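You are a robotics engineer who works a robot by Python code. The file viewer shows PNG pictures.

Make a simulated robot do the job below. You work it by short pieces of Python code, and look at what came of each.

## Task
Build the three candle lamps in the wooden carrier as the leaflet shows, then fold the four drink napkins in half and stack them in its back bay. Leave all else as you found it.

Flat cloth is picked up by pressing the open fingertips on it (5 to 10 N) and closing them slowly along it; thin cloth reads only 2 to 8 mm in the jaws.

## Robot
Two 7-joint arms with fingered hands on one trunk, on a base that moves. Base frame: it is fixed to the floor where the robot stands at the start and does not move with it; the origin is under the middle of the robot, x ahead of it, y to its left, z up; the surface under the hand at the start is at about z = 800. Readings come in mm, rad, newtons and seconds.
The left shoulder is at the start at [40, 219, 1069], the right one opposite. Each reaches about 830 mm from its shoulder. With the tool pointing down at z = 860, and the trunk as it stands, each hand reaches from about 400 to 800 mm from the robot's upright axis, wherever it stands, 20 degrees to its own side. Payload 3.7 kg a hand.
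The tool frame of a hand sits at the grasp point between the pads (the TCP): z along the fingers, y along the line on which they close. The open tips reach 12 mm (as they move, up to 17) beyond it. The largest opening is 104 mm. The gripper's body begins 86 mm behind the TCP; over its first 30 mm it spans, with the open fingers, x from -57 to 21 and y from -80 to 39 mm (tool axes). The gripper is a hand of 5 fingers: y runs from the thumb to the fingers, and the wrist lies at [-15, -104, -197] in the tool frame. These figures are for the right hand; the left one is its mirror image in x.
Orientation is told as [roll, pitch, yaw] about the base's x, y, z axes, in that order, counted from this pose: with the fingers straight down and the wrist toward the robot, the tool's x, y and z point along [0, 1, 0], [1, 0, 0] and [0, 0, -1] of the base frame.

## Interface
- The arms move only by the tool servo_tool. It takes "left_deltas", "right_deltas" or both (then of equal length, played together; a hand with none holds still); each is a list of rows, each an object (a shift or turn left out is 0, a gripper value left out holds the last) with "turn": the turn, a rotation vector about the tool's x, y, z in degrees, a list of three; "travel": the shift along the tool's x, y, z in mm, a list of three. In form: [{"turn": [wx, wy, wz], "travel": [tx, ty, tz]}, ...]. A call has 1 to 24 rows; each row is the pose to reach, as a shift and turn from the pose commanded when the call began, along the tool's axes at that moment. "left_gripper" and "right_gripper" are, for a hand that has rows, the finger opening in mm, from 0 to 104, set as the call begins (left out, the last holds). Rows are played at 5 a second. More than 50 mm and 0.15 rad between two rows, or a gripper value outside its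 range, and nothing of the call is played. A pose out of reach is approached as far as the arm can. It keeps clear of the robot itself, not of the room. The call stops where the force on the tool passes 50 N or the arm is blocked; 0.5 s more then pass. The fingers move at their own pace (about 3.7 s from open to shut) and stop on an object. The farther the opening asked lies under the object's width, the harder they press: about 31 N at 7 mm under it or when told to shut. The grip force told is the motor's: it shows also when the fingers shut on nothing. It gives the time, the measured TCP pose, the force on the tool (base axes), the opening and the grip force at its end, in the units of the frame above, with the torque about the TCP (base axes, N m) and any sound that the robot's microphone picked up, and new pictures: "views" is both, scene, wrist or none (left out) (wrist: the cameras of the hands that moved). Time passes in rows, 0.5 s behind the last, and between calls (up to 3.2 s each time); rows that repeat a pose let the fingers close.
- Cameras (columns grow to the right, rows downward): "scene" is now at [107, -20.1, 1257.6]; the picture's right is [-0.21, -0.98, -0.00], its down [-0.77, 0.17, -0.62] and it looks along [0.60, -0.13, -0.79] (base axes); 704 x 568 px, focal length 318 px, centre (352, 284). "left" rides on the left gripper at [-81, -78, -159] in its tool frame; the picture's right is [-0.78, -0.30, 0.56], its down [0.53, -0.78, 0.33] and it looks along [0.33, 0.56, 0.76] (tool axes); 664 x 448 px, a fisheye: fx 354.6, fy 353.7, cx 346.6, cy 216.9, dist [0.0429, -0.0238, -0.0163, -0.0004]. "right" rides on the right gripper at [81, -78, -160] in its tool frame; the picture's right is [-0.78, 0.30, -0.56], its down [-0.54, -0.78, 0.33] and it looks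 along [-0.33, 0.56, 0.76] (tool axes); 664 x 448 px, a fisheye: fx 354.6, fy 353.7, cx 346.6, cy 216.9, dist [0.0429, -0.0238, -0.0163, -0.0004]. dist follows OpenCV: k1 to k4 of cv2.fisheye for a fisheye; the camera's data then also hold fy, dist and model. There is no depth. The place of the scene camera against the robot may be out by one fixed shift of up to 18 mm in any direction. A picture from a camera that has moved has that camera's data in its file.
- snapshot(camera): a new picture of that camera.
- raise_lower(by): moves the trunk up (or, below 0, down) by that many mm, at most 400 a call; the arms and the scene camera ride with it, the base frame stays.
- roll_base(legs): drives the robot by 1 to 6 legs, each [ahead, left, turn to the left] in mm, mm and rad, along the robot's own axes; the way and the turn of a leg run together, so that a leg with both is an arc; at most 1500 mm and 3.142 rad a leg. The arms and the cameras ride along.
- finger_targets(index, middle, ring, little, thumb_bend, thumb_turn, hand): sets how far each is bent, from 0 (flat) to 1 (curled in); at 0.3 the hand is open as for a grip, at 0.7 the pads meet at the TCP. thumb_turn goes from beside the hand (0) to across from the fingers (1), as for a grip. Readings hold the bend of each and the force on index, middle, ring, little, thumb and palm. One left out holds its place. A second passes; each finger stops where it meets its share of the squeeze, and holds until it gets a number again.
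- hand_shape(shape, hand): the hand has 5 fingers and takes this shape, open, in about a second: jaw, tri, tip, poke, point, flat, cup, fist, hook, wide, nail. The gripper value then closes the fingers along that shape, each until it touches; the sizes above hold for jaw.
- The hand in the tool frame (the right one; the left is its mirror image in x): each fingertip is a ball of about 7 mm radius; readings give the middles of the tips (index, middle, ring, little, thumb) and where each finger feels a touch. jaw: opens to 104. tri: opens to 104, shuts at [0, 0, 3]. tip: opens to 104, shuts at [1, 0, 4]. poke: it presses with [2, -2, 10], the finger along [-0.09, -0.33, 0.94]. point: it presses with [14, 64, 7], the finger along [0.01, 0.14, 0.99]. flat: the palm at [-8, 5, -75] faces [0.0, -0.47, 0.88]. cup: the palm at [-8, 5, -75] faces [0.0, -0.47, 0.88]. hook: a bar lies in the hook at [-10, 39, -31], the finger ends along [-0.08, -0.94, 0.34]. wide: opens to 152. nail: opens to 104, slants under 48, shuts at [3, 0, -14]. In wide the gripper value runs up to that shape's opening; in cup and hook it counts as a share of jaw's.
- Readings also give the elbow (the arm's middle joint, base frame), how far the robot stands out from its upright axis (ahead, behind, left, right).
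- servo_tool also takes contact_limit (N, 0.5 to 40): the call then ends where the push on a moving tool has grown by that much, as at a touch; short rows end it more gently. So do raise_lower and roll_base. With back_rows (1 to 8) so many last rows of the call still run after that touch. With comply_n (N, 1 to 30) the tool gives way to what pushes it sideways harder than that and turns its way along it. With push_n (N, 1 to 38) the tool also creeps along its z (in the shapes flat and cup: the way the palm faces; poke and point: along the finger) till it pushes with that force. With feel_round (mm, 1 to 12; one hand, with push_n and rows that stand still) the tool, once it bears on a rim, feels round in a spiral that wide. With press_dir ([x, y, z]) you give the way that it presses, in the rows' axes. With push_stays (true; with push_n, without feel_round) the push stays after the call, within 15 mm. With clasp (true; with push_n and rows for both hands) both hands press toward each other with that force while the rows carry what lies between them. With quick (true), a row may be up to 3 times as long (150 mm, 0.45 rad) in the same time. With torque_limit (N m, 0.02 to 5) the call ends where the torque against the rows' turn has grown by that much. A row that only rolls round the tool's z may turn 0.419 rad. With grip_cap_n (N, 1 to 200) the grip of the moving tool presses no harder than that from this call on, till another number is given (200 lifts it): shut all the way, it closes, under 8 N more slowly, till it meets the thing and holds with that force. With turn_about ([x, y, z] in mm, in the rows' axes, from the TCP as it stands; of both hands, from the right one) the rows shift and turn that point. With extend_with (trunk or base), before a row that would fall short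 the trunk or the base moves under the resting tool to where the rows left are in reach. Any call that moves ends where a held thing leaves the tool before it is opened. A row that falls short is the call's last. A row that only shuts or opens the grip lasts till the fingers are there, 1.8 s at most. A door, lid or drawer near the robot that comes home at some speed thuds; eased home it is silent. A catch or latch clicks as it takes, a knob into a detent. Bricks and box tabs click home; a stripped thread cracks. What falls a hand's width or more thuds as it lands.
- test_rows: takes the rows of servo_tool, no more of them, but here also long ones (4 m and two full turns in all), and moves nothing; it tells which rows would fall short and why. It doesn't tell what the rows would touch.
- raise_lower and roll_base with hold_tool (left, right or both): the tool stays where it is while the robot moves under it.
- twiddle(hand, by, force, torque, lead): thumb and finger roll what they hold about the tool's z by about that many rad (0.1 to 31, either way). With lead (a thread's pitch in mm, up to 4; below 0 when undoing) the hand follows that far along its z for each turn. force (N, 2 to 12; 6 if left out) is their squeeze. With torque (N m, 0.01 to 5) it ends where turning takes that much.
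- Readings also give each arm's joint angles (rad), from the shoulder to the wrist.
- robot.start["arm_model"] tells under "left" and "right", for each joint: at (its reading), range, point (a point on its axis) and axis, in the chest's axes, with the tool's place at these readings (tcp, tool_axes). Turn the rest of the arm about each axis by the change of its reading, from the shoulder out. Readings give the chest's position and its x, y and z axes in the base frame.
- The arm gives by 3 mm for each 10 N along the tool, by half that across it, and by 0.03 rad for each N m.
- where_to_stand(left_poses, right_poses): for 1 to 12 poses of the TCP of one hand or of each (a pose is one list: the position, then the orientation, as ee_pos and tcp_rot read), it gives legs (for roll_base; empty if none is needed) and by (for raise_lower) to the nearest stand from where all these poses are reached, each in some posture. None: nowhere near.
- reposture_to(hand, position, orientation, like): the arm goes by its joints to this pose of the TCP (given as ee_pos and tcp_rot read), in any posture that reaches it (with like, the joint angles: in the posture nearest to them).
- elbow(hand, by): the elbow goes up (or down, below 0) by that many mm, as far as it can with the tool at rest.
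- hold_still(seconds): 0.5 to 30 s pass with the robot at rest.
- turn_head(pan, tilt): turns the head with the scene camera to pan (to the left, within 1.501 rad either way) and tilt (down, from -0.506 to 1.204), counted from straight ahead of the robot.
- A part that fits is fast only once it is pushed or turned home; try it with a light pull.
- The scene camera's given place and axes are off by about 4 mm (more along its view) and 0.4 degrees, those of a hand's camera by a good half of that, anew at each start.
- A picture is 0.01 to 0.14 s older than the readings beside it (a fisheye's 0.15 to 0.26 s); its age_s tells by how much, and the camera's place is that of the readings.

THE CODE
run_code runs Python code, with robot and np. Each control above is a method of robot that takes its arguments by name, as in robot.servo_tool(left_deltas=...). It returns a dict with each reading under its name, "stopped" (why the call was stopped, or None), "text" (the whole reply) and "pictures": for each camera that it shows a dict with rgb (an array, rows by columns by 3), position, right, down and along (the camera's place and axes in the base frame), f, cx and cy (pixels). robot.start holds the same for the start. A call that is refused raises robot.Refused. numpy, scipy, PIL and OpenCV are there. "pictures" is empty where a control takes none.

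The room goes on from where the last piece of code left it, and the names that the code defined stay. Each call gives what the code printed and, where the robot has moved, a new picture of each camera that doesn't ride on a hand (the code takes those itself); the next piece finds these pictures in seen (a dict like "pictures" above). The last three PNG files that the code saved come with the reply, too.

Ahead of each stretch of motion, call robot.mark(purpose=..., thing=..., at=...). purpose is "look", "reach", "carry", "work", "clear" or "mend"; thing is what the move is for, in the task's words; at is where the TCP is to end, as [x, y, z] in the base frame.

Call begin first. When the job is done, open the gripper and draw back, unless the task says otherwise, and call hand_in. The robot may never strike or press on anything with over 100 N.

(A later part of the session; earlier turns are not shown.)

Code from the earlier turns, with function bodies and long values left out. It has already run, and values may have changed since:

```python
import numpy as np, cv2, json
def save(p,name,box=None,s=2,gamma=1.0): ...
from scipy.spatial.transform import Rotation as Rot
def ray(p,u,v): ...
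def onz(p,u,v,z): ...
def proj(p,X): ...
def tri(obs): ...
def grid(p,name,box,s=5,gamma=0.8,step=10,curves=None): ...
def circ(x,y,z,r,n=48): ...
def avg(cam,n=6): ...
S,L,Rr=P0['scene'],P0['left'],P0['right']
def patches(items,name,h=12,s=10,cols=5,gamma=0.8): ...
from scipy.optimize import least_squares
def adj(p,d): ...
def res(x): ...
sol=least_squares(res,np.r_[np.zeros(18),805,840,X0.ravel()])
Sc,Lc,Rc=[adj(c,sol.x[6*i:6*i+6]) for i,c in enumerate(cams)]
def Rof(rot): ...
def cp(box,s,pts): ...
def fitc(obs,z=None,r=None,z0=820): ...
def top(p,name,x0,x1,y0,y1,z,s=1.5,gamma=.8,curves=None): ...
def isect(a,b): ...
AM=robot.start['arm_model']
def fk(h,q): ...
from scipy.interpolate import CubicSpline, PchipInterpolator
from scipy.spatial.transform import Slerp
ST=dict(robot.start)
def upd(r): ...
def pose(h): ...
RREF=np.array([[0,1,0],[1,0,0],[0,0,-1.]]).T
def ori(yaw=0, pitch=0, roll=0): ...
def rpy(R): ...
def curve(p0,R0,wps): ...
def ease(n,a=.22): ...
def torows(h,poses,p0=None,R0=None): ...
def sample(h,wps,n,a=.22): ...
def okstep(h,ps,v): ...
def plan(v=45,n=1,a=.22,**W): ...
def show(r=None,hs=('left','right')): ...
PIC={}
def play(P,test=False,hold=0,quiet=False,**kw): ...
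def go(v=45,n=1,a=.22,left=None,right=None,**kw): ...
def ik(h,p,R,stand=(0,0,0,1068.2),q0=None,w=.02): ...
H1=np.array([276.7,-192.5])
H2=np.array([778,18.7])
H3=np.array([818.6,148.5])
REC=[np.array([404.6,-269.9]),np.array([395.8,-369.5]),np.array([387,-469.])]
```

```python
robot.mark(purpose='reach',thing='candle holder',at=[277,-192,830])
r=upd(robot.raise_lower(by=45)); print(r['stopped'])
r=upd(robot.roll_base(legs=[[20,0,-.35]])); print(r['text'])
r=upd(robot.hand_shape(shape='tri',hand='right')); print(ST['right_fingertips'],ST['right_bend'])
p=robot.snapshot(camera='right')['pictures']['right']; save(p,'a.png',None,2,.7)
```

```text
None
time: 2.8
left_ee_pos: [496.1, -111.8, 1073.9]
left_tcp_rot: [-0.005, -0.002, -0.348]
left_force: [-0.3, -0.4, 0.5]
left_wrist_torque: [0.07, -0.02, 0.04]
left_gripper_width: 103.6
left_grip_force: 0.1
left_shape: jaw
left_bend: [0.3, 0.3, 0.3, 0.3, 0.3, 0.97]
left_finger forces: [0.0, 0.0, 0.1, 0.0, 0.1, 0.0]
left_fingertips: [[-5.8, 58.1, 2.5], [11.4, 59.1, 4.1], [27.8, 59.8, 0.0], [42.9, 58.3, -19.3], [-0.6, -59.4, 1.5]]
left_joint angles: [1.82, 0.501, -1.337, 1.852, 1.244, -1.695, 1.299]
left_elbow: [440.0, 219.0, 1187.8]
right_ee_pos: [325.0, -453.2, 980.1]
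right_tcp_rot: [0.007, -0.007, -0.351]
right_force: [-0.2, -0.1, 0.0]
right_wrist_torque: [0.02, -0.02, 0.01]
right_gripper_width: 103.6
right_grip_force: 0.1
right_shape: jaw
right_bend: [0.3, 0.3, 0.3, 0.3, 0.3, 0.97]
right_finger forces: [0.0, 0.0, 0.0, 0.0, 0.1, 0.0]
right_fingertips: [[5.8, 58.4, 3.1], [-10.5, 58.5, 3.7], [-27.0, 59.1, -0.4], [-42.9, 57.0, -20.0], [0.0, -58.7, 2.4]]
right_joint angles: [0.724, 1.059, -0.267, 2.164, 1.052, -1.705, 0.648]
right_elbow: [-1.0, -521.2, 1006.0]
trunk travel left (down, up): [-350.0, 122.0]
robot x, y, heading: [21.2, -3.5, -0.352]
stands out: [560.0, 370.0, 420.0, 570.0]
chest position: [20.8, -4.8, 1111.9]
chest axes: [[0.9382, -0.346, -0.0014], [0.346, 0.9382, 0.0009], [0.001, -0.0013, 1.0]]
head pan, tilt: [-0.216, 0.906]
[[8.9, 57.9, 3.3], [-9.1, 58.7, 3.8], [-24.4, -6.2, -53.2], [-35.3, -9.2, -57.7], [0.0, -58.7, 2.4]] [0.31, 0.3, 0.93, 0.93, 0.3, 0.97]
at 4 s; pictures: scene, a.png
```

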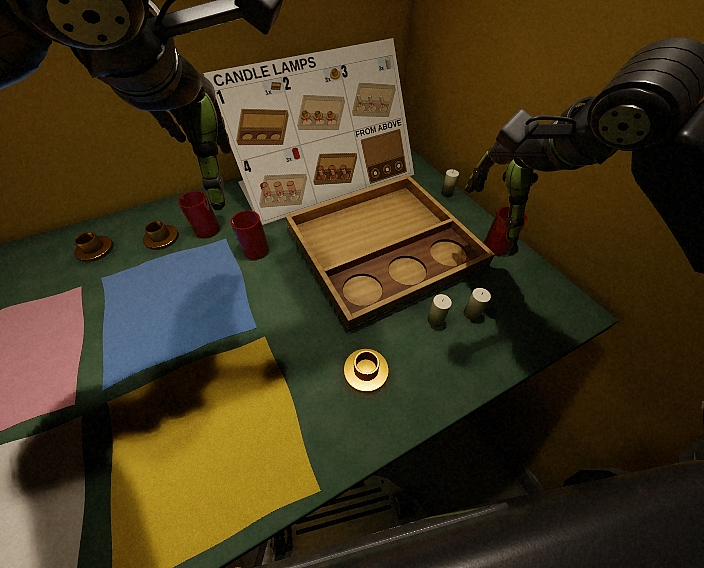

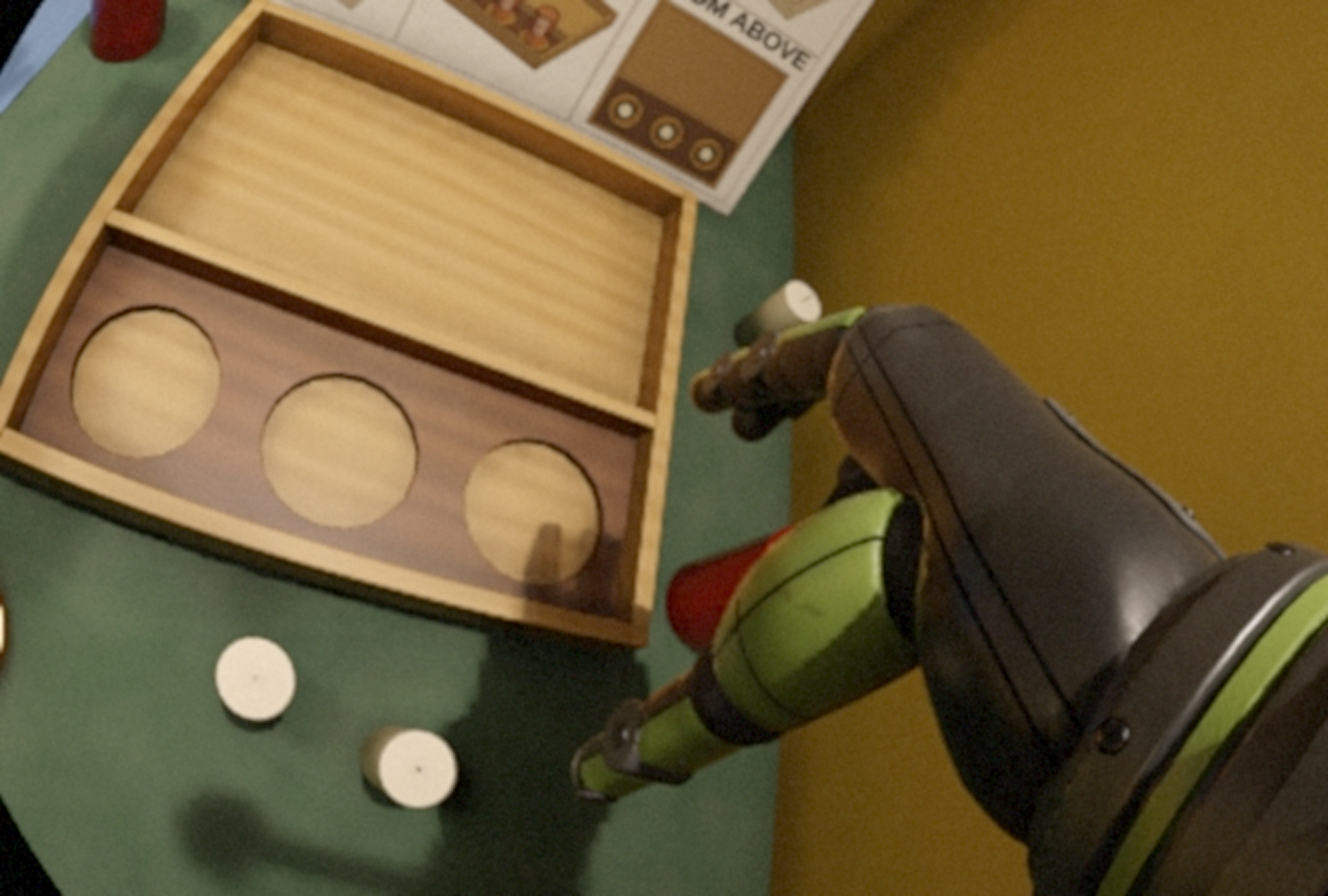

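```python
from scipy.ndimage import map_coordinates, gaussian_filter
def local_corr(p,d):
    B=np.c_[p['right'],p['down'],p['along']]; return np.r_[B.T@d[:3],B.T@d[3:6]]
CORR={'scene':local_corr(S,sol.x[:6]),'left':np.zeros(6),'right':np.zeros(6)}
def corr(p,c):
    B=np.c_[p['right'],p['down'],p['along']]; d=CORR[c]; return adj(p,np.r_[B@d[:3],B@d[3:]])
def look(c,n=5): return corr(avg(c,n),c)
def edges(p,X,w=3.,thr=3):
    if '_g' not in p: p['_g']=[gaussian_filter(np.sqrt(np.asarray(p['rgb'])[...,k]/255.)*255,.6) for k in range(3)]
    uv=proj(p,X); t=np.gradient(uv,axis=0); t/=np.linalg.norm(t,axis=1)[:,None]; nn=np.c_[-t[:,1],t[:,0]]
    s=np.arange(-w-.5,w+.51,.25); Q=uv[:,None]+s[None,:,None]*nn[:,None]
    I=np.stack([np.mean([map_coordinates(g,[Q[...,1]+e*t[:,1:2],Q[...,0]+e*t[:,0:1]],order=3,mode='nearest') for e in(-.7,0,.7)],0) for g in p['_g']],-1)
    G=np.linalg.norm(I[:,4:]-I[:,:-4],axis=-1); ss=s[2:-2]; k=G.argmax(1)
    H,W=p['_g'][0].shape
    ok=(k>0)&(k<len(ss)-1)&(G.max(1)>thr)&(uv[:,0]>3)&(uv[:,1]>3)&(uv[:,0]<W-4)&(uv[:,1]<H-4)
    return (uv+ss[k][:,None]*nn)[ok]
def arc(x,y,z,r,a0=0,a1=360,n=60):
    a=np.radians(np.linspace(a0,a1,n)); return np.c_[x+r*np.cos(a),y+r*np.sin(a),np.full(n,z)]
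def bearing(p,xy): return np.degrees(np.arctan2(xy[1]-p['position'][1],xy[0]-p['position'][0]))
def refine(ps,c,fix=(2,),arcs=None,w=(3,2,1.5),scale=.4):
    # c=(x,y,z,r); arcs relative to the direction away from the camera
    c=np.array(c,float); free=[i for i in range(4) if i not in fix]
    if isinstance(ps,dict): ps=[ps]
    for ww in w:
        obs=[]
        for p in ps:
            b=bearing(p,c); E=np.vstack([edges(p,arc(*c,b+a0,b+a1,max(8,int((a1-a0)/6))),ww) for a0,a1 in (arcs or[(0,354)])])
            obs.append((np.array(p['position']),np.array([ray(p,u,v) for u,v in E])))
        def f(x):
            cc=c.copy(); cc[free]=x
            return np.concatenate([np.linalg.norm((o+D*((cc[2]-o[2])/D[:,2:3]))[:,:2]-cc[:2],axis=1)-cc[3] for o,D in obs])
        s=least_squares(f,c[free],loss='cauchy',f_scale=scale); c[free]=s.x
    return c.round(1),len(s.fun),np.median(np.abs(s.fun)).round(2)
S1=look('scene');R1=look('right');L1=look('left')
for i in range(3):
    print('rec',i,[refine(p,(*REC[i],820,38),arcs=[(100,260)]) for p in(R1,)],refine(R1,(*REC[i],820,38)),refine(S1,(*REC[i],820,38)),refine(Sc,(*REC[i],820,38)))
for nm,c in dict(h1r=(*H1,833,19.3),h1b=(*H1,807.5,36),h2r=(*H2,833,19.3),h3r=(*H3,833,19.3),c1=(287,-351,858,15),c2=(262,-416,858,15),c3=(553,-627,858,15),g1=(749,-75,887,28),g2=(627,-143.5,887,28)).items():
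    print(nm,refine(S1,c))
for c in[(287,-351,858,15),(262,-416,858,15),(553,-627,858,15)]: print(refine(R1,c,w=(6,3,2)),refine([R1,S1,Sc],c,fix=(),w=(5,3,2)))
cv=[circ(*q,820,38) for q in REC]+[circ(287,-351,858,15),circ(262,-416,858,15),circ(553,-627,858,15),circ(*H1,833,19.3),circ(*H1,807.5,36),circ(356,-586,887,28),circ(356,-586,801,28)]
grid(S1,'a.png',(280,150,560,400),4,curves=cv); grid(R1,'b.png',(0,0,440,448),2,curves=cv); grid(L1,'c.png',(0,0,664,448),2,curves=cv)
```

```text
rec 0 [(array([ 405. , -269.1,  820. ,   36.7]), 26, np.float64(0.06))] (array([ 404.1, -269.8,  820. ,   36. ]), 59, np.float64(0.2)) (array([ 400.1, -267.9,  820. ,   36.1]), 58, np.float64(0.44)) (array([ 403.1, -268.5,  820. ,   34.9]), 58, np.float64(0.66))
rec 1 [(array([ 395.4, -368.5,  820. ,   36.2]), 26, np.float64(0.12))] (array([ 395.3, -368.4,  820. ,   36. ]), 59, np.float64(0.04)) (array([ 392.8, -367.9,  820. ,   35.2]), 57, np.float64(0.62)) (array([ 394.4, -367.9,  820. ,   34.9]), 59, np.float64(0.66))
rec 2 [(array([ 387.3, -468.3,  820. ,   37.1]), 26, np.float64(0.2))] (array([ 386.3, -467. ,  820. ,   36. ]), 59, np.float64(0.29)) (array([ 383.4, -466.1,  820. ,   35.9]), 54, np.float64(0.46)) (array([ 385.1, -465.8,  820. ,   35.7]), 48, np.float64(0.46))
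h1r (array([ 272.5, -190.3,  833. ,   17.9]), 59, np.float64(0.46))
h1b (array([ 273.8, -190.9,  807.5,   35.7]), 59, np.float64(0.03))
h2r (array([778. ,  18.9, 833. ,  16.7]), 55, np.float64(0.1))
h3r (array([819.1, 148.8, 833. ,  16.7]), 56, np.float64(0.26))
c1 (array([ 286.1, -351. ,  858. ,   15. ]), 59, np.float64(0.02))
c2 (array([ 260.5, -416. ,  858. ,   15.1]), 59, np.float64(0.01))
c3 (array([ 551.9, -625.7,  858. ,   15.4]), 59, np.float64(0.07))
g1 (array([745.7, -74.9, 887. ,  24.7]), 58, np.float64(0.32))
g2 (array([ 624.4, -145.4,  887. ,   25.8]), 57, np.float64(0.61))
(array([ 286.9, -348.1,  858. ,   15.2]), 59, np.float64(0.03)) (array([ 286.4, -348.4,  861.8,   14.9]), 175, np.float64(0.38))
(array([ 261.1, -412.9,  858. ,   15.4]), 59, np.float64(0.16)) (array([ 260.4, -412.3,  862.4,   14.9]), 177, np.float64(0.54))
(array([ 551.5, -622.5,  858. ,   16.1]), 59, np.float64(0.33)) (array([ 542.1, -612.6,  868.2,   15.3]), 177, np.float64(0.5))
at 4 s; pictures: a.png, b.png, c.png
```

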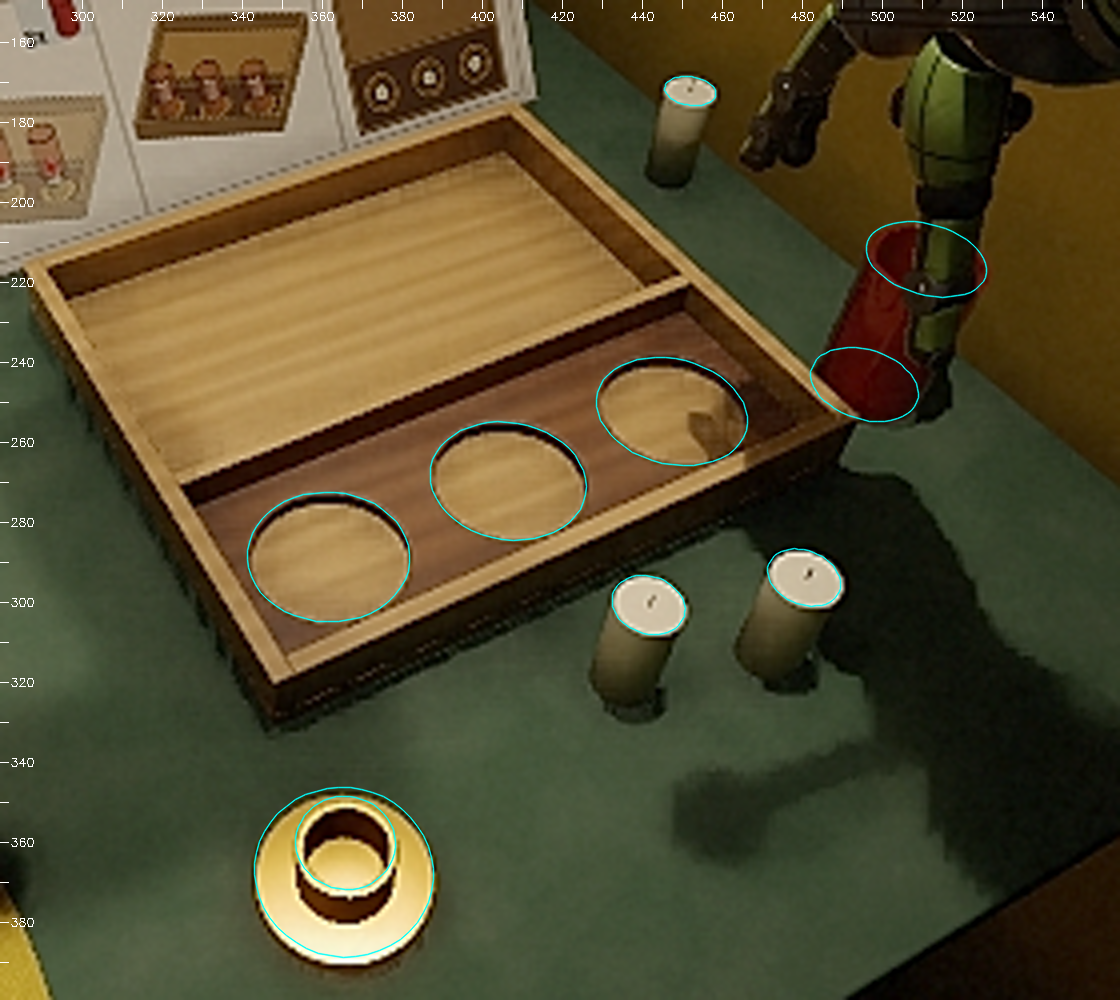

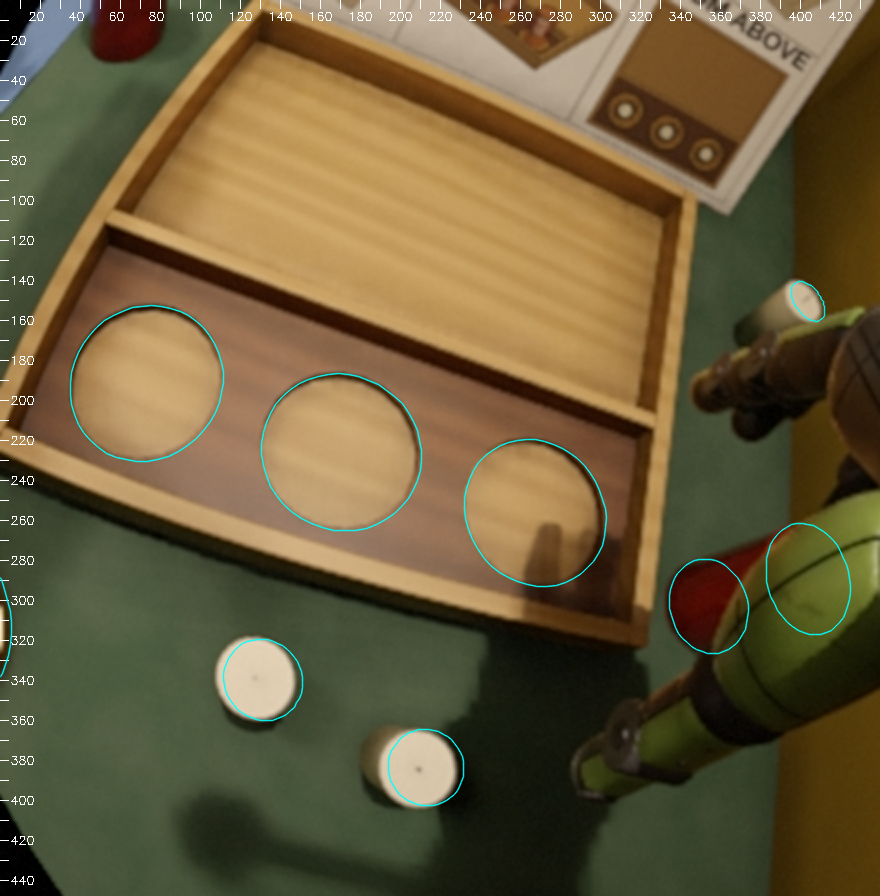

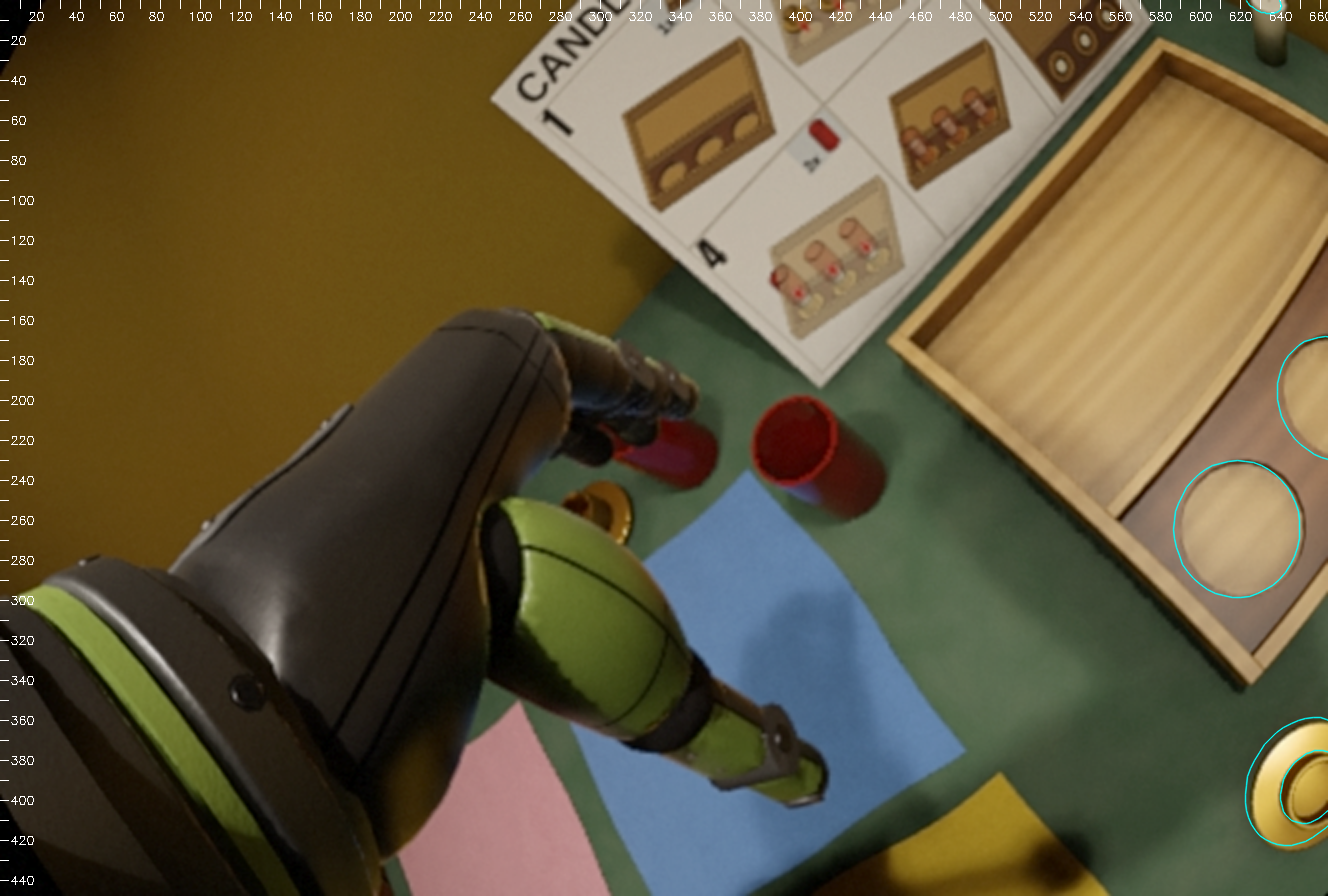

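```python
REC=[np.array([404.3,-269.6]),np.array([395.3,-368.4]),np.array([386.3,-467.2])]
H1=np.array([275.,-191.])
W=[([300,-330,960],ori(.35)),([*H1,890],ori(.95))]
go(right=W+[([*H1,830],)],test=True)
```

```text
13 rows: every row is in reach
right fingertips at the last pose, as now bent (base frame): [[301.0, -138.0, 828.0], [316.0, -147.0, 827.0], [290.0, -210.0, 884.0], [298.0, -218.0, 888.0], [240.0, -238.0, 829.0]]
at 4 s; pictures: scene
```

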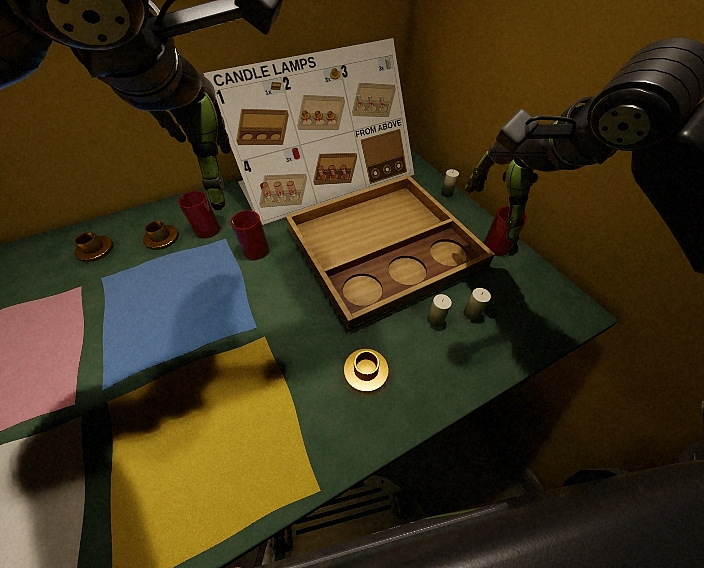

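```python
robot.mark(purpose='reach',thing='candle holder',at=[275,-191,830])
r=go(right=[([300,-330,960],ori(.35)),([*H1,875],ori(.95))],right_gripper=58)
print(ST['right_fingertips'])
R2=look('right')
print(refine(R2,(*H1,807.5,35.7),w=(6,3,2)),refine(R2,(*H1,833,19.3),w=(6,3,2)))
def tipsw(h):
    p,R=pose(h); return p+np.array(ST[h+'_fingertips'])@R.T
grid(R2,'a.png',(100,100,500,448),3,curves=[circ(*H1,807.5,35.7),circ(*H1,833,19.3)]+[t[None] for t in tipsw('right')])
```

```text
stopped: None t 6.9 
right [274.8, -190.7, 876.3] [0.0, 0.0, 0.946] F [-0.2, 0.1, -0.2] w 57.2 gf 0.0 ff [0.1, 0.1, 0.0, 0.0, 0.0, 0.0] elb [52.9, -463.0, 917.8] q [0.59, 0.719, -0.621, 2.423, 1.22, -1.518, -0.052]
[[9.1, 36.3, 4.0], [-8.5, 36.3, 3.6], [-24.5, -7.3, -55.4], [-36.5, -7.5, -62.0], [0.0, -37.3, 3.3]]
(array([ 278.8, -186.8,  807.5,   36.1]), 56, np.float64(0.13)) (array([ 278.9, -186.9,  833. ,   19.2]), 45, np.float64(0.18))
at 7 s; pictures: scene, a.png
```

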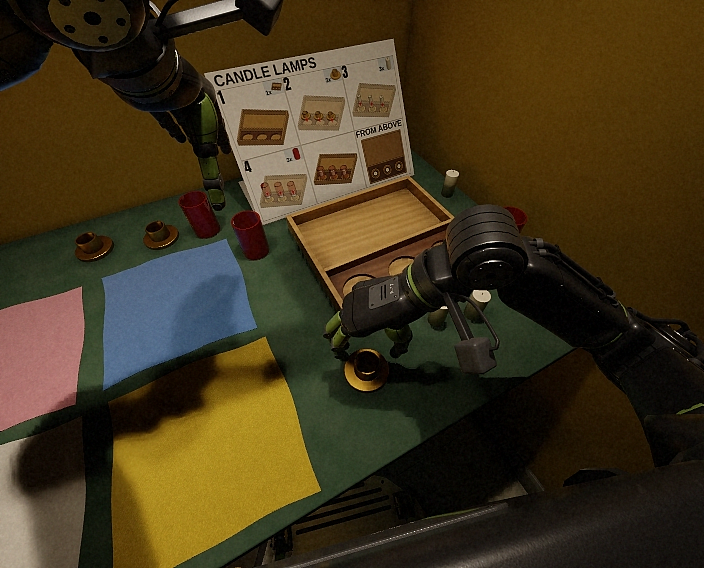

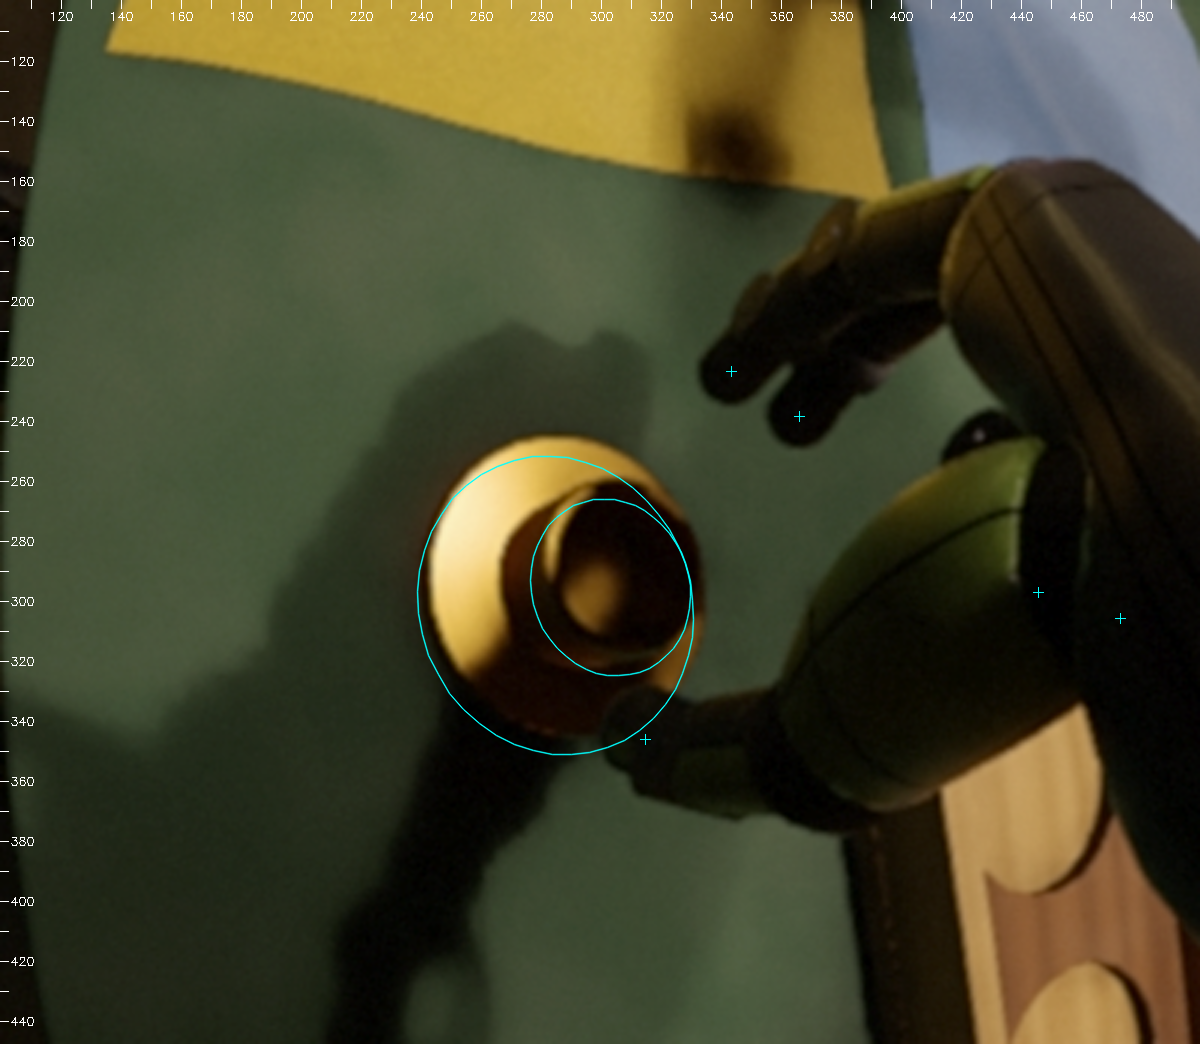

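```python
S2=look('scene')
grid(S2,'a.png',(310,300,430,400),9,gamma=.6,curves=[circ(273.8,-190.9,807.5,35.7)]+[t[None] for t in tipsw('right')[[0,1,4]]])
print(onz(R2,134.5,117,801.5),onz(S1,320,490,801.5))
for i in(0,1): print(refine(R2,(*REC[i],820,36.3),fix=(2,3),arcs=[(-100,100)],w=(6,3,2)))
grid(R2,'b.png',(0,0,664,448),2,gamma=.6,curves=[circ(*q,820,36.3) for q in REC])
```

```text
[175.45 -46.38 801.5 ] [170.09 -49.02 801.5 ]
(array([ 402.7, -266.2,  820. ,   36.3]), 31, np.float64(0.34))
(array([ 393.5, -364.5,  820. ,   36.3]), 12, np.float64(0.13))
at 7 s; pictures: a.png, b.png
```

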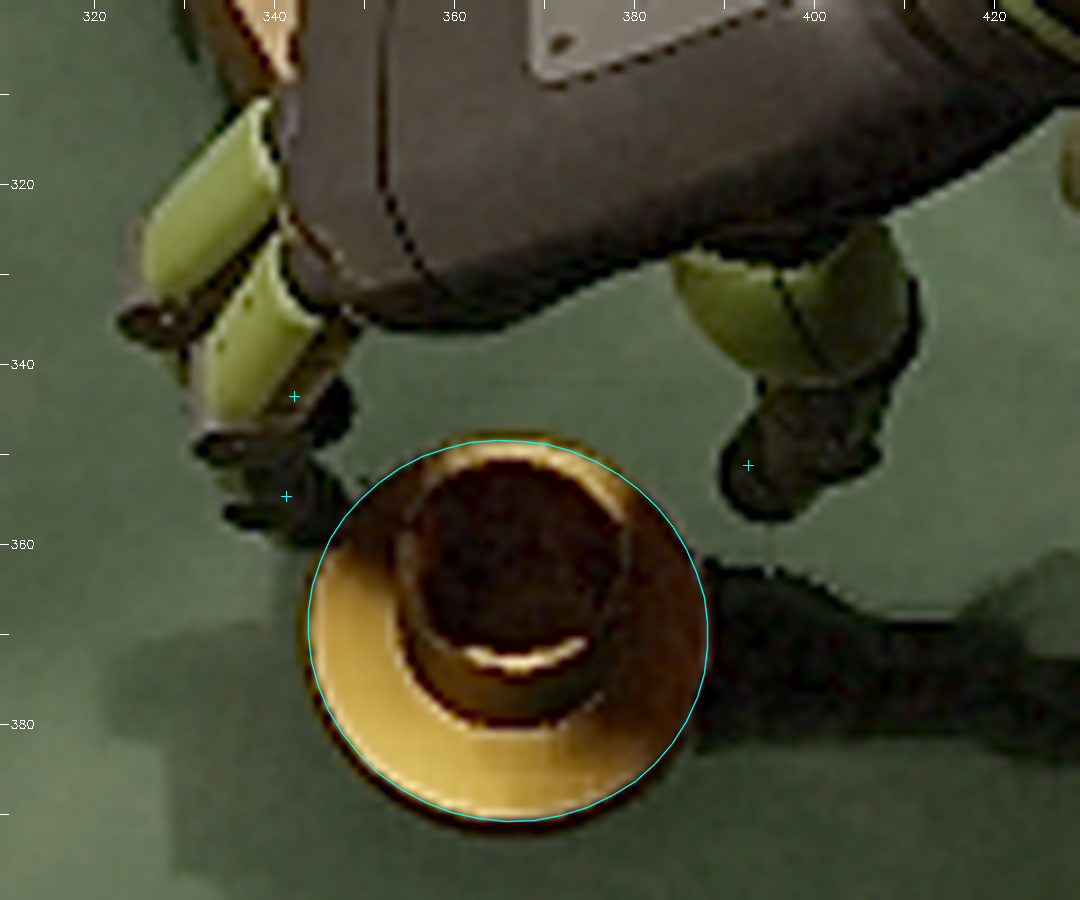

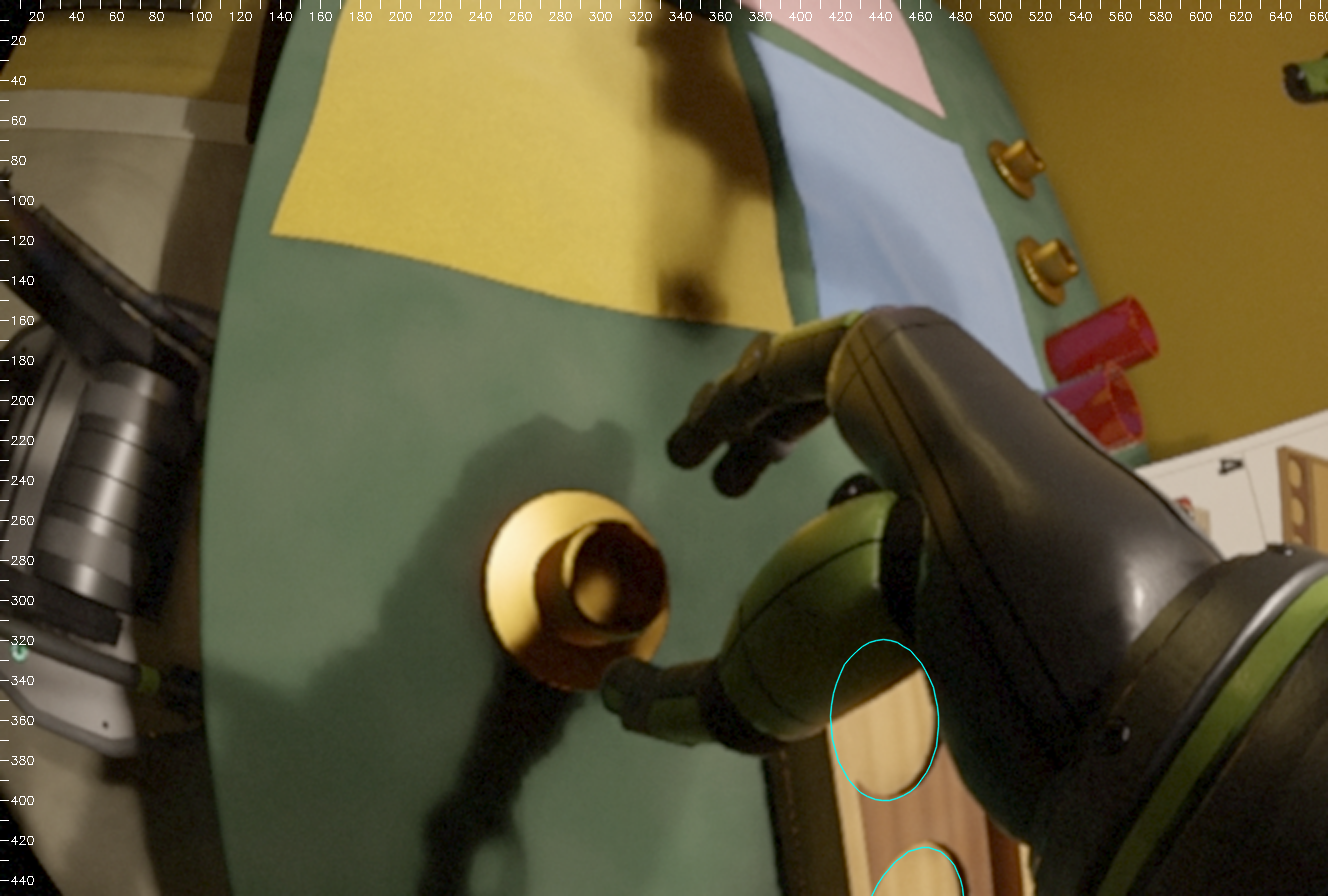

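```python
def grip(h,w,cap=None,rows=1,**kw):
    hs=[h] if isinstance(h,str) else h; a={}
    for x in hs: a[x+'_deltas']=[{}]*rows; a[x+'_gripper']=w
    if cap: a['grip_cap_n']=cap
    r=upd(robot.servo_tool(**a,**kw)); PIC.update(r['pictures']); show(r,hs); return r
robot.mark(purpose='reach',thing='candle holder',at=[279,-187,828])
r=go(v=16,right=[([278.5,-187,850],ori(.95)),([278.7,-186.9,827.5],)])
r=grip('right',0,cap=15); print(ST['right_fingertips']); print(r['text'])
R3=look('right'); p,R=pose('right')
grid(R3,'a.png',(200,150,460,400),4,gamma=.6,curves=[circ(p[0],p[1],807.5,35.7),circ(p[0],p[1],833,19.3)]+[t[None] for t in tipsw('right')[[0,1,4]]])
```

```text
stopped: None t 8.1 
right [277.6, -186.1, 827.2] [0.0, 0.002, 0.955] F [-0.1, 0.3, -0.2] w 57.2 gf 0.1 ff [0.0, 0.1, 0.0, 0.0, 0.0, 0.1] elb [28.8, -455.0, 901.9] q [0.471, 0.728, -0.691, 2.368, 1.094, -1.408, -0.152]
stopped: None t 10.2 
right [277.7, -186.2, 827.5] [0.0, 0.002, 0.953] F [0.4, 0.1, 0.1] w 29.0 gf 10.3 ff [6.0, 4.1, 0.1, 0.1, 9.6, 0.0] elb [28.8, -455.0, 901.9] q [0.471, 0.728, -0.689, 2.368, 1.094, -1.408, -0.15]
[[9.4, 18.5, 5.5], [-9.5, 17.5, 3.1], [-25.2, -7.3, -60.6], [-35.4, -7.1, -65.9], [0.3, -28.1, 2.6]]
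time: 10.2
left_ee_pos: [496.5, -111.7, 1073.6]
left_tcp_rot: [-0.007, -0.002, -0.348]
left_force: [-0.2, 0.1, 0.2]
left_mean force: [0.02, -0.02, 0.18]
left_wrist_torque: [0.0, -0.01, 0.0]
left_gripper_width: 103.6
left_grip_force: 0.1
left_shape: jaw
left_bend: [0.3, 0.3, 0.3, 0.3, 0.3, 0.97]
left_finger forces: [0.0, 0.0, 0.0, 0.0, 0.0, 0.0]
left_fingertips: [[-5.8, 58.1, 2.5], [11.4, 59.1, 4.1], [27.8, 59.8, 0.0], [42.9, 58.3, -19.3], [-0.6, -59.4, 1.5]]
left_joint angles: [1.819, 0.499, -1.339, 1.852, 1.243, -1.693, 1.299]
left_elbow: [440.0, 219.0, 1187.8]
right_ee_pos: [277.7, -186.2, 827.5]
right_tcp_rot: [0.0, 0.002, 0.953]
right_force: [0.4, 0.1, 0.1]
right_mean force: [0.07, 0.37, 0.05]
right_wrist_torque: [-0.02, 0.02, -0.03]
right_gripper_width: 29.0
right_grip_force: 10.3
right_shape: tri
right_bend: [0.6, 0.62, 0.98, 0.99, 0.55, 1.0]
right_finger forces: [6.0, 4.1, 0.1, 0.1, 9.6, 0.0]
right_fingertips: [[9.4, 18.5, 5.5], [-9.5, 17.5, 3.1], [-25.2, -7.3, -60.6], [-35.4, -7.1, -65.9], [0.3, -28.1, 2.6]]
right_touch: [[8.4, 14.2, 4.5], [-7.2, 13.4, 4.0], -, -, [0.8, -23.8, 2.8]]
right_joint angles: [0.471, 0.728, -0.689, 2.368, 1.094, -1.408, -0.15]
right_elbow: [28.8, -455.0, 901.9]
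right joints allow a turn about the tool's z of: [0.349, -3.665]
trunk travel left (down, up): [-350.0, 122.0]
robot x, y, heading: [21.3, -3.5, -0.352]
stands out: [560.0, 370.0, 420.0, 500.0]
chest position: [21.1, -4.2, 1112.8]
chest axes: [[0.9383, -0.3458, -0.0015], [0.3458, 0.9383, 0.0004], [0.0013, -0.0009, 1.0]]
head pan, tilt: [-0.216, 0.906]
at 10 s; pictures: scene, a.png
```

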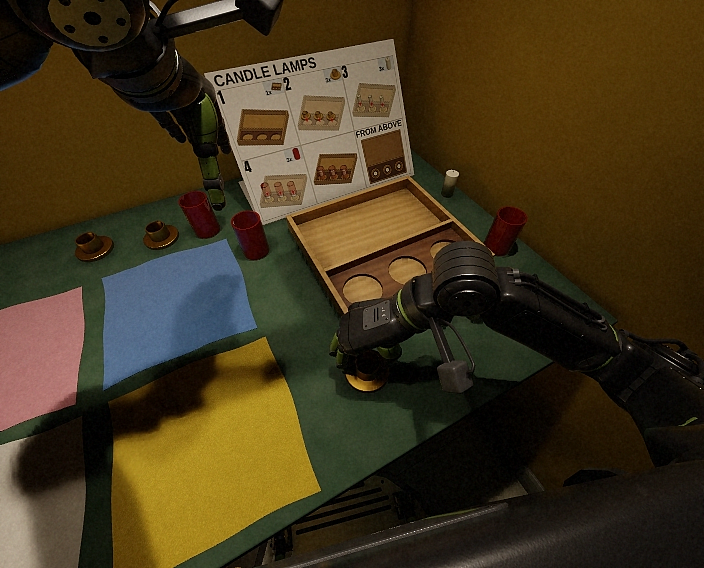

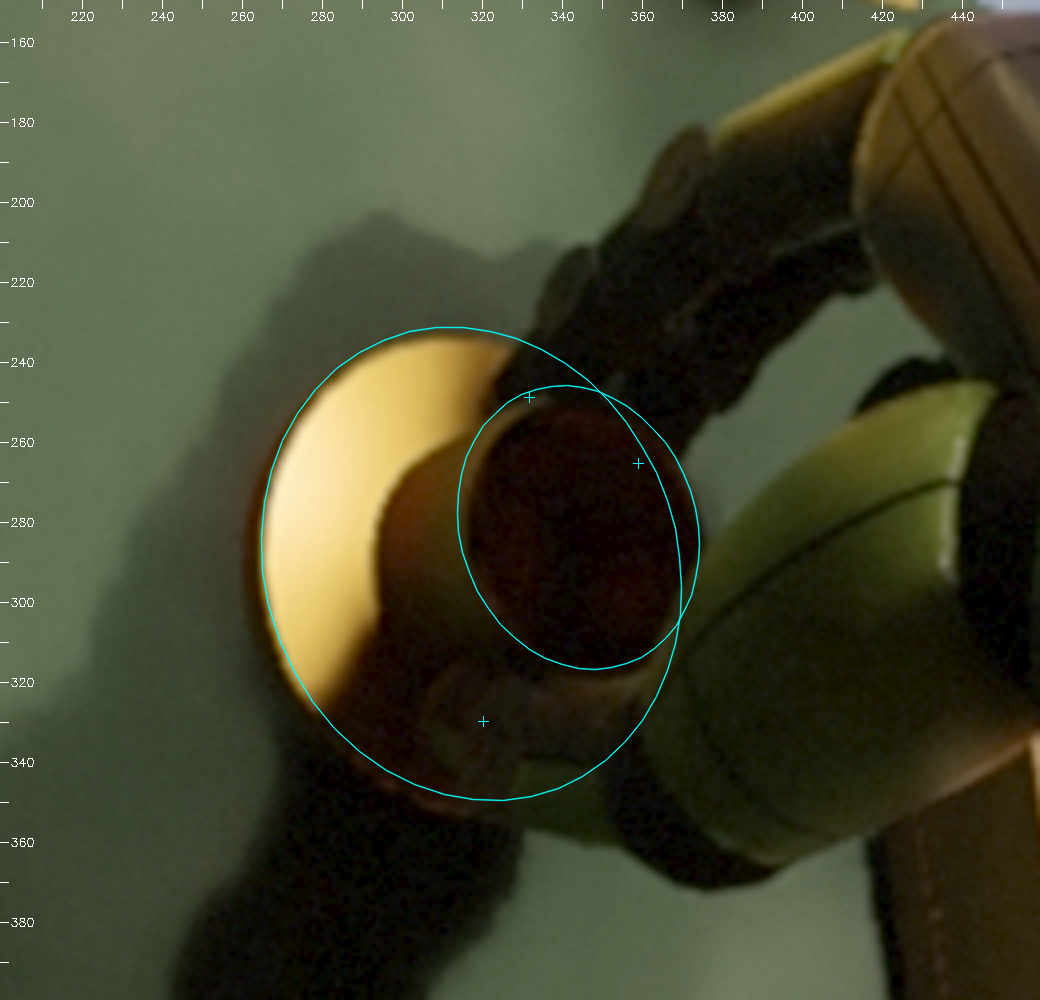

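```python
def intool(h,X): p,R=pose(h); return (R.T@(np.array(X[:3])-p)).round(1)
c=refine(R3,(p[0],p[1],807.5,36),arcs=[(50,175)],fix=(2,3)); print(c,intool('right',c[0]))
c=refine(R3,(p[0],p[1],833,19.3),arcs=[(60,240)],fix=(2,3),w=(4,2,1.5)); print(c,intool('right',c[0]))
robot.mark(purpose='carry',thing='candle holder',at=[388,-467,840])
Y3=0.0
W=[([280,-190,875],ori(.9)),([345,-330,920],ori(.4)),([386,-460,900],ori(Y3)),([389,-467,866],)]
t=go(right=W,test=True)
if 'every row' in t['text']:
    r=go(v=40,right=W)
    R4=look('right'); S4=look('scene'); p,R=pose('right')
    cv=[circ(*q,820,36.3) for q in REC]
    grid(R4,'a.png',(100,100,460,400),3,gamma=.6,curves=cv+[circ(p[0]-3,p[1],p[2]-20,36)])
    grid(S4,'b.png',(330,190,510,330),6,gamma=.6,curves=cv+[circ(p[0]-3,p[1],p[2]-20,36)])
```

```text
(array([ 277.7, -188.1,  807.5,   36. ]), 19, np.float64(0.13)) [-1.1 -1.5 20. ]
(array([ 279.1, -187. ,  833. ,   19.3]), 21, np.float64(0.34)) [-1.6  0.1 -5.5]
13 rows: every row is in reach
right fingertips at the last pose, as now bent (base frame): [[408.0, -458.0, 861.0], [408.0, -476.0, 862.0], [382.0, -492.0, 926.0], [382.0, -503.0, 932.0], [360.0, -467.0, 863.0]]
stopped: None t 14.2 
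right [389.5, -466.7, 865.9] [0.0, 0.002, 0.002] F [0.0, 0.1, -1.8] w 29.7 gf 14.5 ff [9.0, 5.4, 0.1, 0.0, 14.4, 0.0] elb [13.1, -497.0, 954.1] q [0.571, 0.909, -0.354, 1.848, 1.014, -1.349, 0.115]
at 14 s; pictures: scene, a.png, b.png
```

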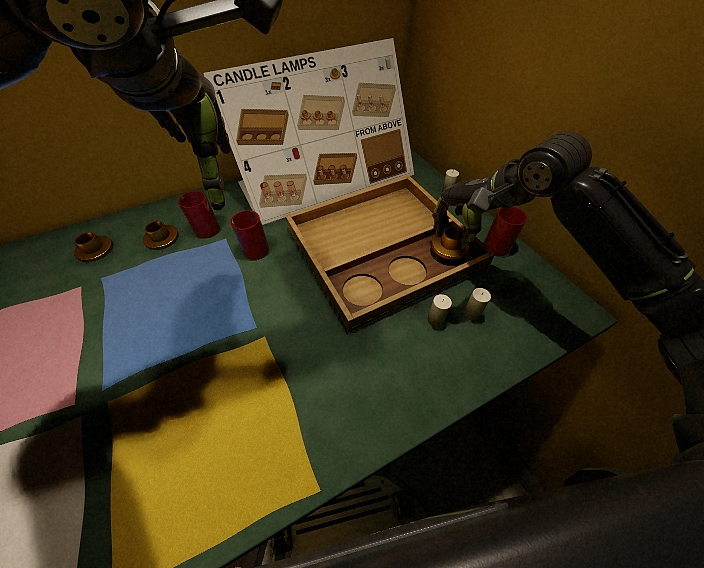

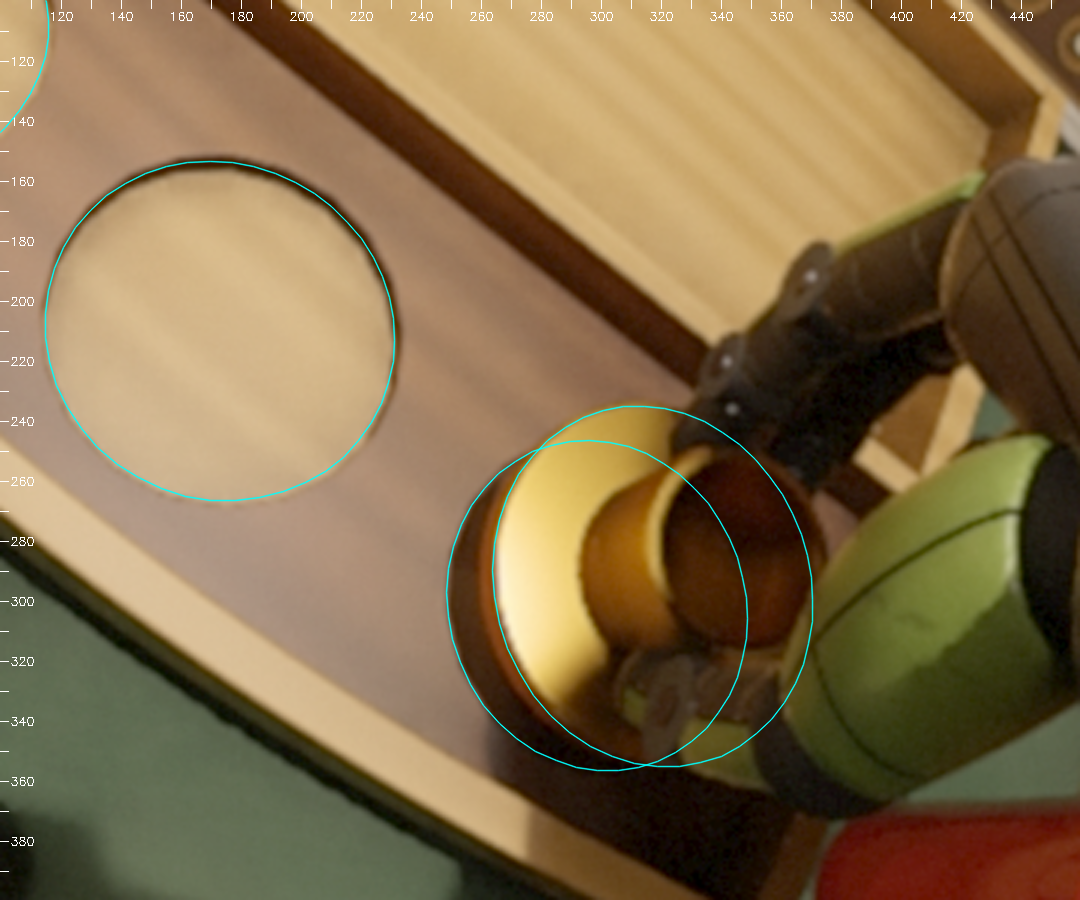

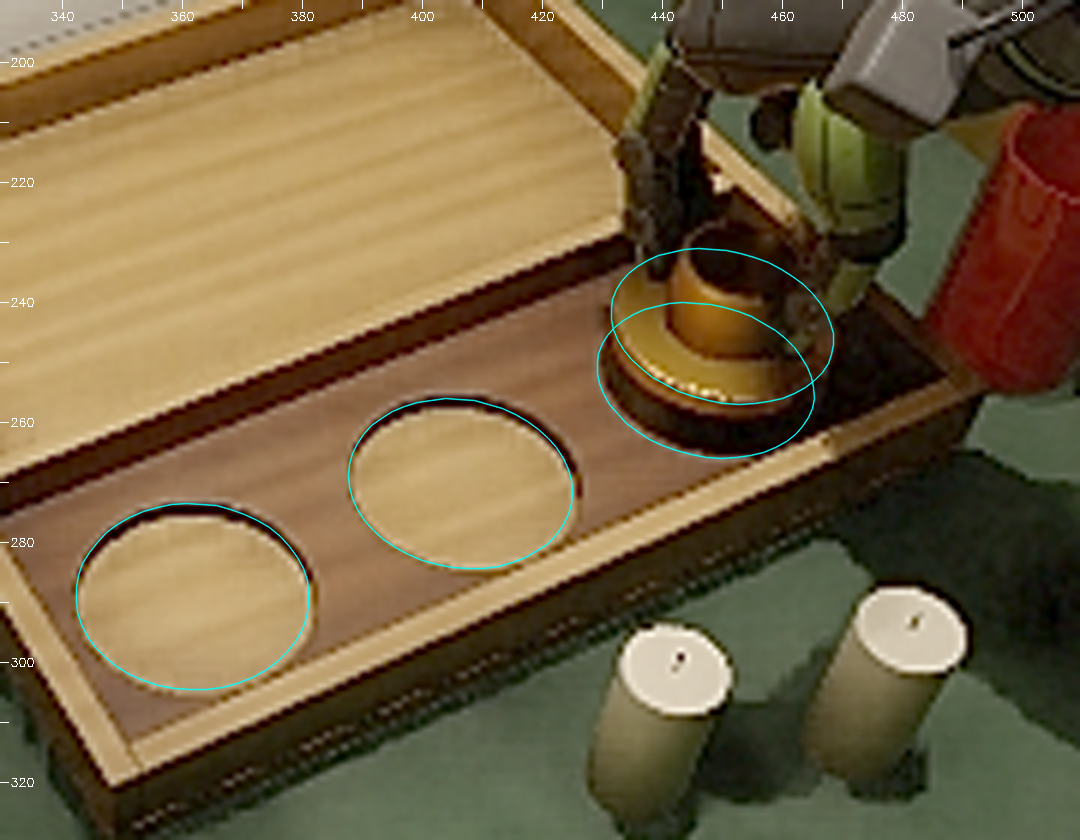

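```python
print(refine(R4,(*REC[1],820,37),arcs=[(80,280)]),refine(R4,(*REC[2],820,37),fix=(2,3),arcs=[(100,230)]),refine(R4,(p[0]-3,p[1],p[2]-20,36),fix=(2,3),arcs=[(50,200)],w=(1.5,1.5)))
def down(h,z,xy=None,lim=4,step=4,**kw):
    p,R=pose(h); q=np.array([*(p[:2] if xy is None else xy),z]); n=int(np.ceil(np.linalg.norm(q-p)/step))
    ps=[]
    for i in range(1,n+1):
        u=i/n; x=p+(q-p)*u; x[:2]=p[:2]+(q[:2]-p[:2])*min(1,u*3); ps.append((x,R))
    return play({h:ps},contact_limit=lim,**kw)
r=down('right',834,(389.3,-467.4))
R5=look('right'); S5=look('scene'); p,R=pose('right')
grid(R5,'a.png',(200,180,420,400),5,gamma=.6)
grid(S5,'b.png',(380,200,500,300),9,gamma=.6)
```

```text
(array([ 394.6, -369. ,  820. ,   36. ]), 33, np.float64(0.11)) (array([ 386.5, -468.3,  820. ,   37. ]), 20, np.float64(0.19)) (array([ 387.2, -467.2,  845.9,   36. ]), 22, np.float64(0.17))
stopped: stopped in row 8 (right hand): the force on the tool changed by as much as was asked; the commanded pose now lies on the row's line, as far along as the tool got t 16.3 
right [389.6, -468.7, 844.8] [0.0, 0.002, 0.002] F [0.5, -1.2, 0.2] w 29.7 gf 15.4 ff [9.7, 5.6, 0.0, 0.0, 14.6, 0.0] elb [7.0, -493.0, 948.1] q [0.527, 0.904, -0.361, 1.829, 0.993, -1.297, 0.099]
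at 16 s; pictures: scene, a.png, b.png
```

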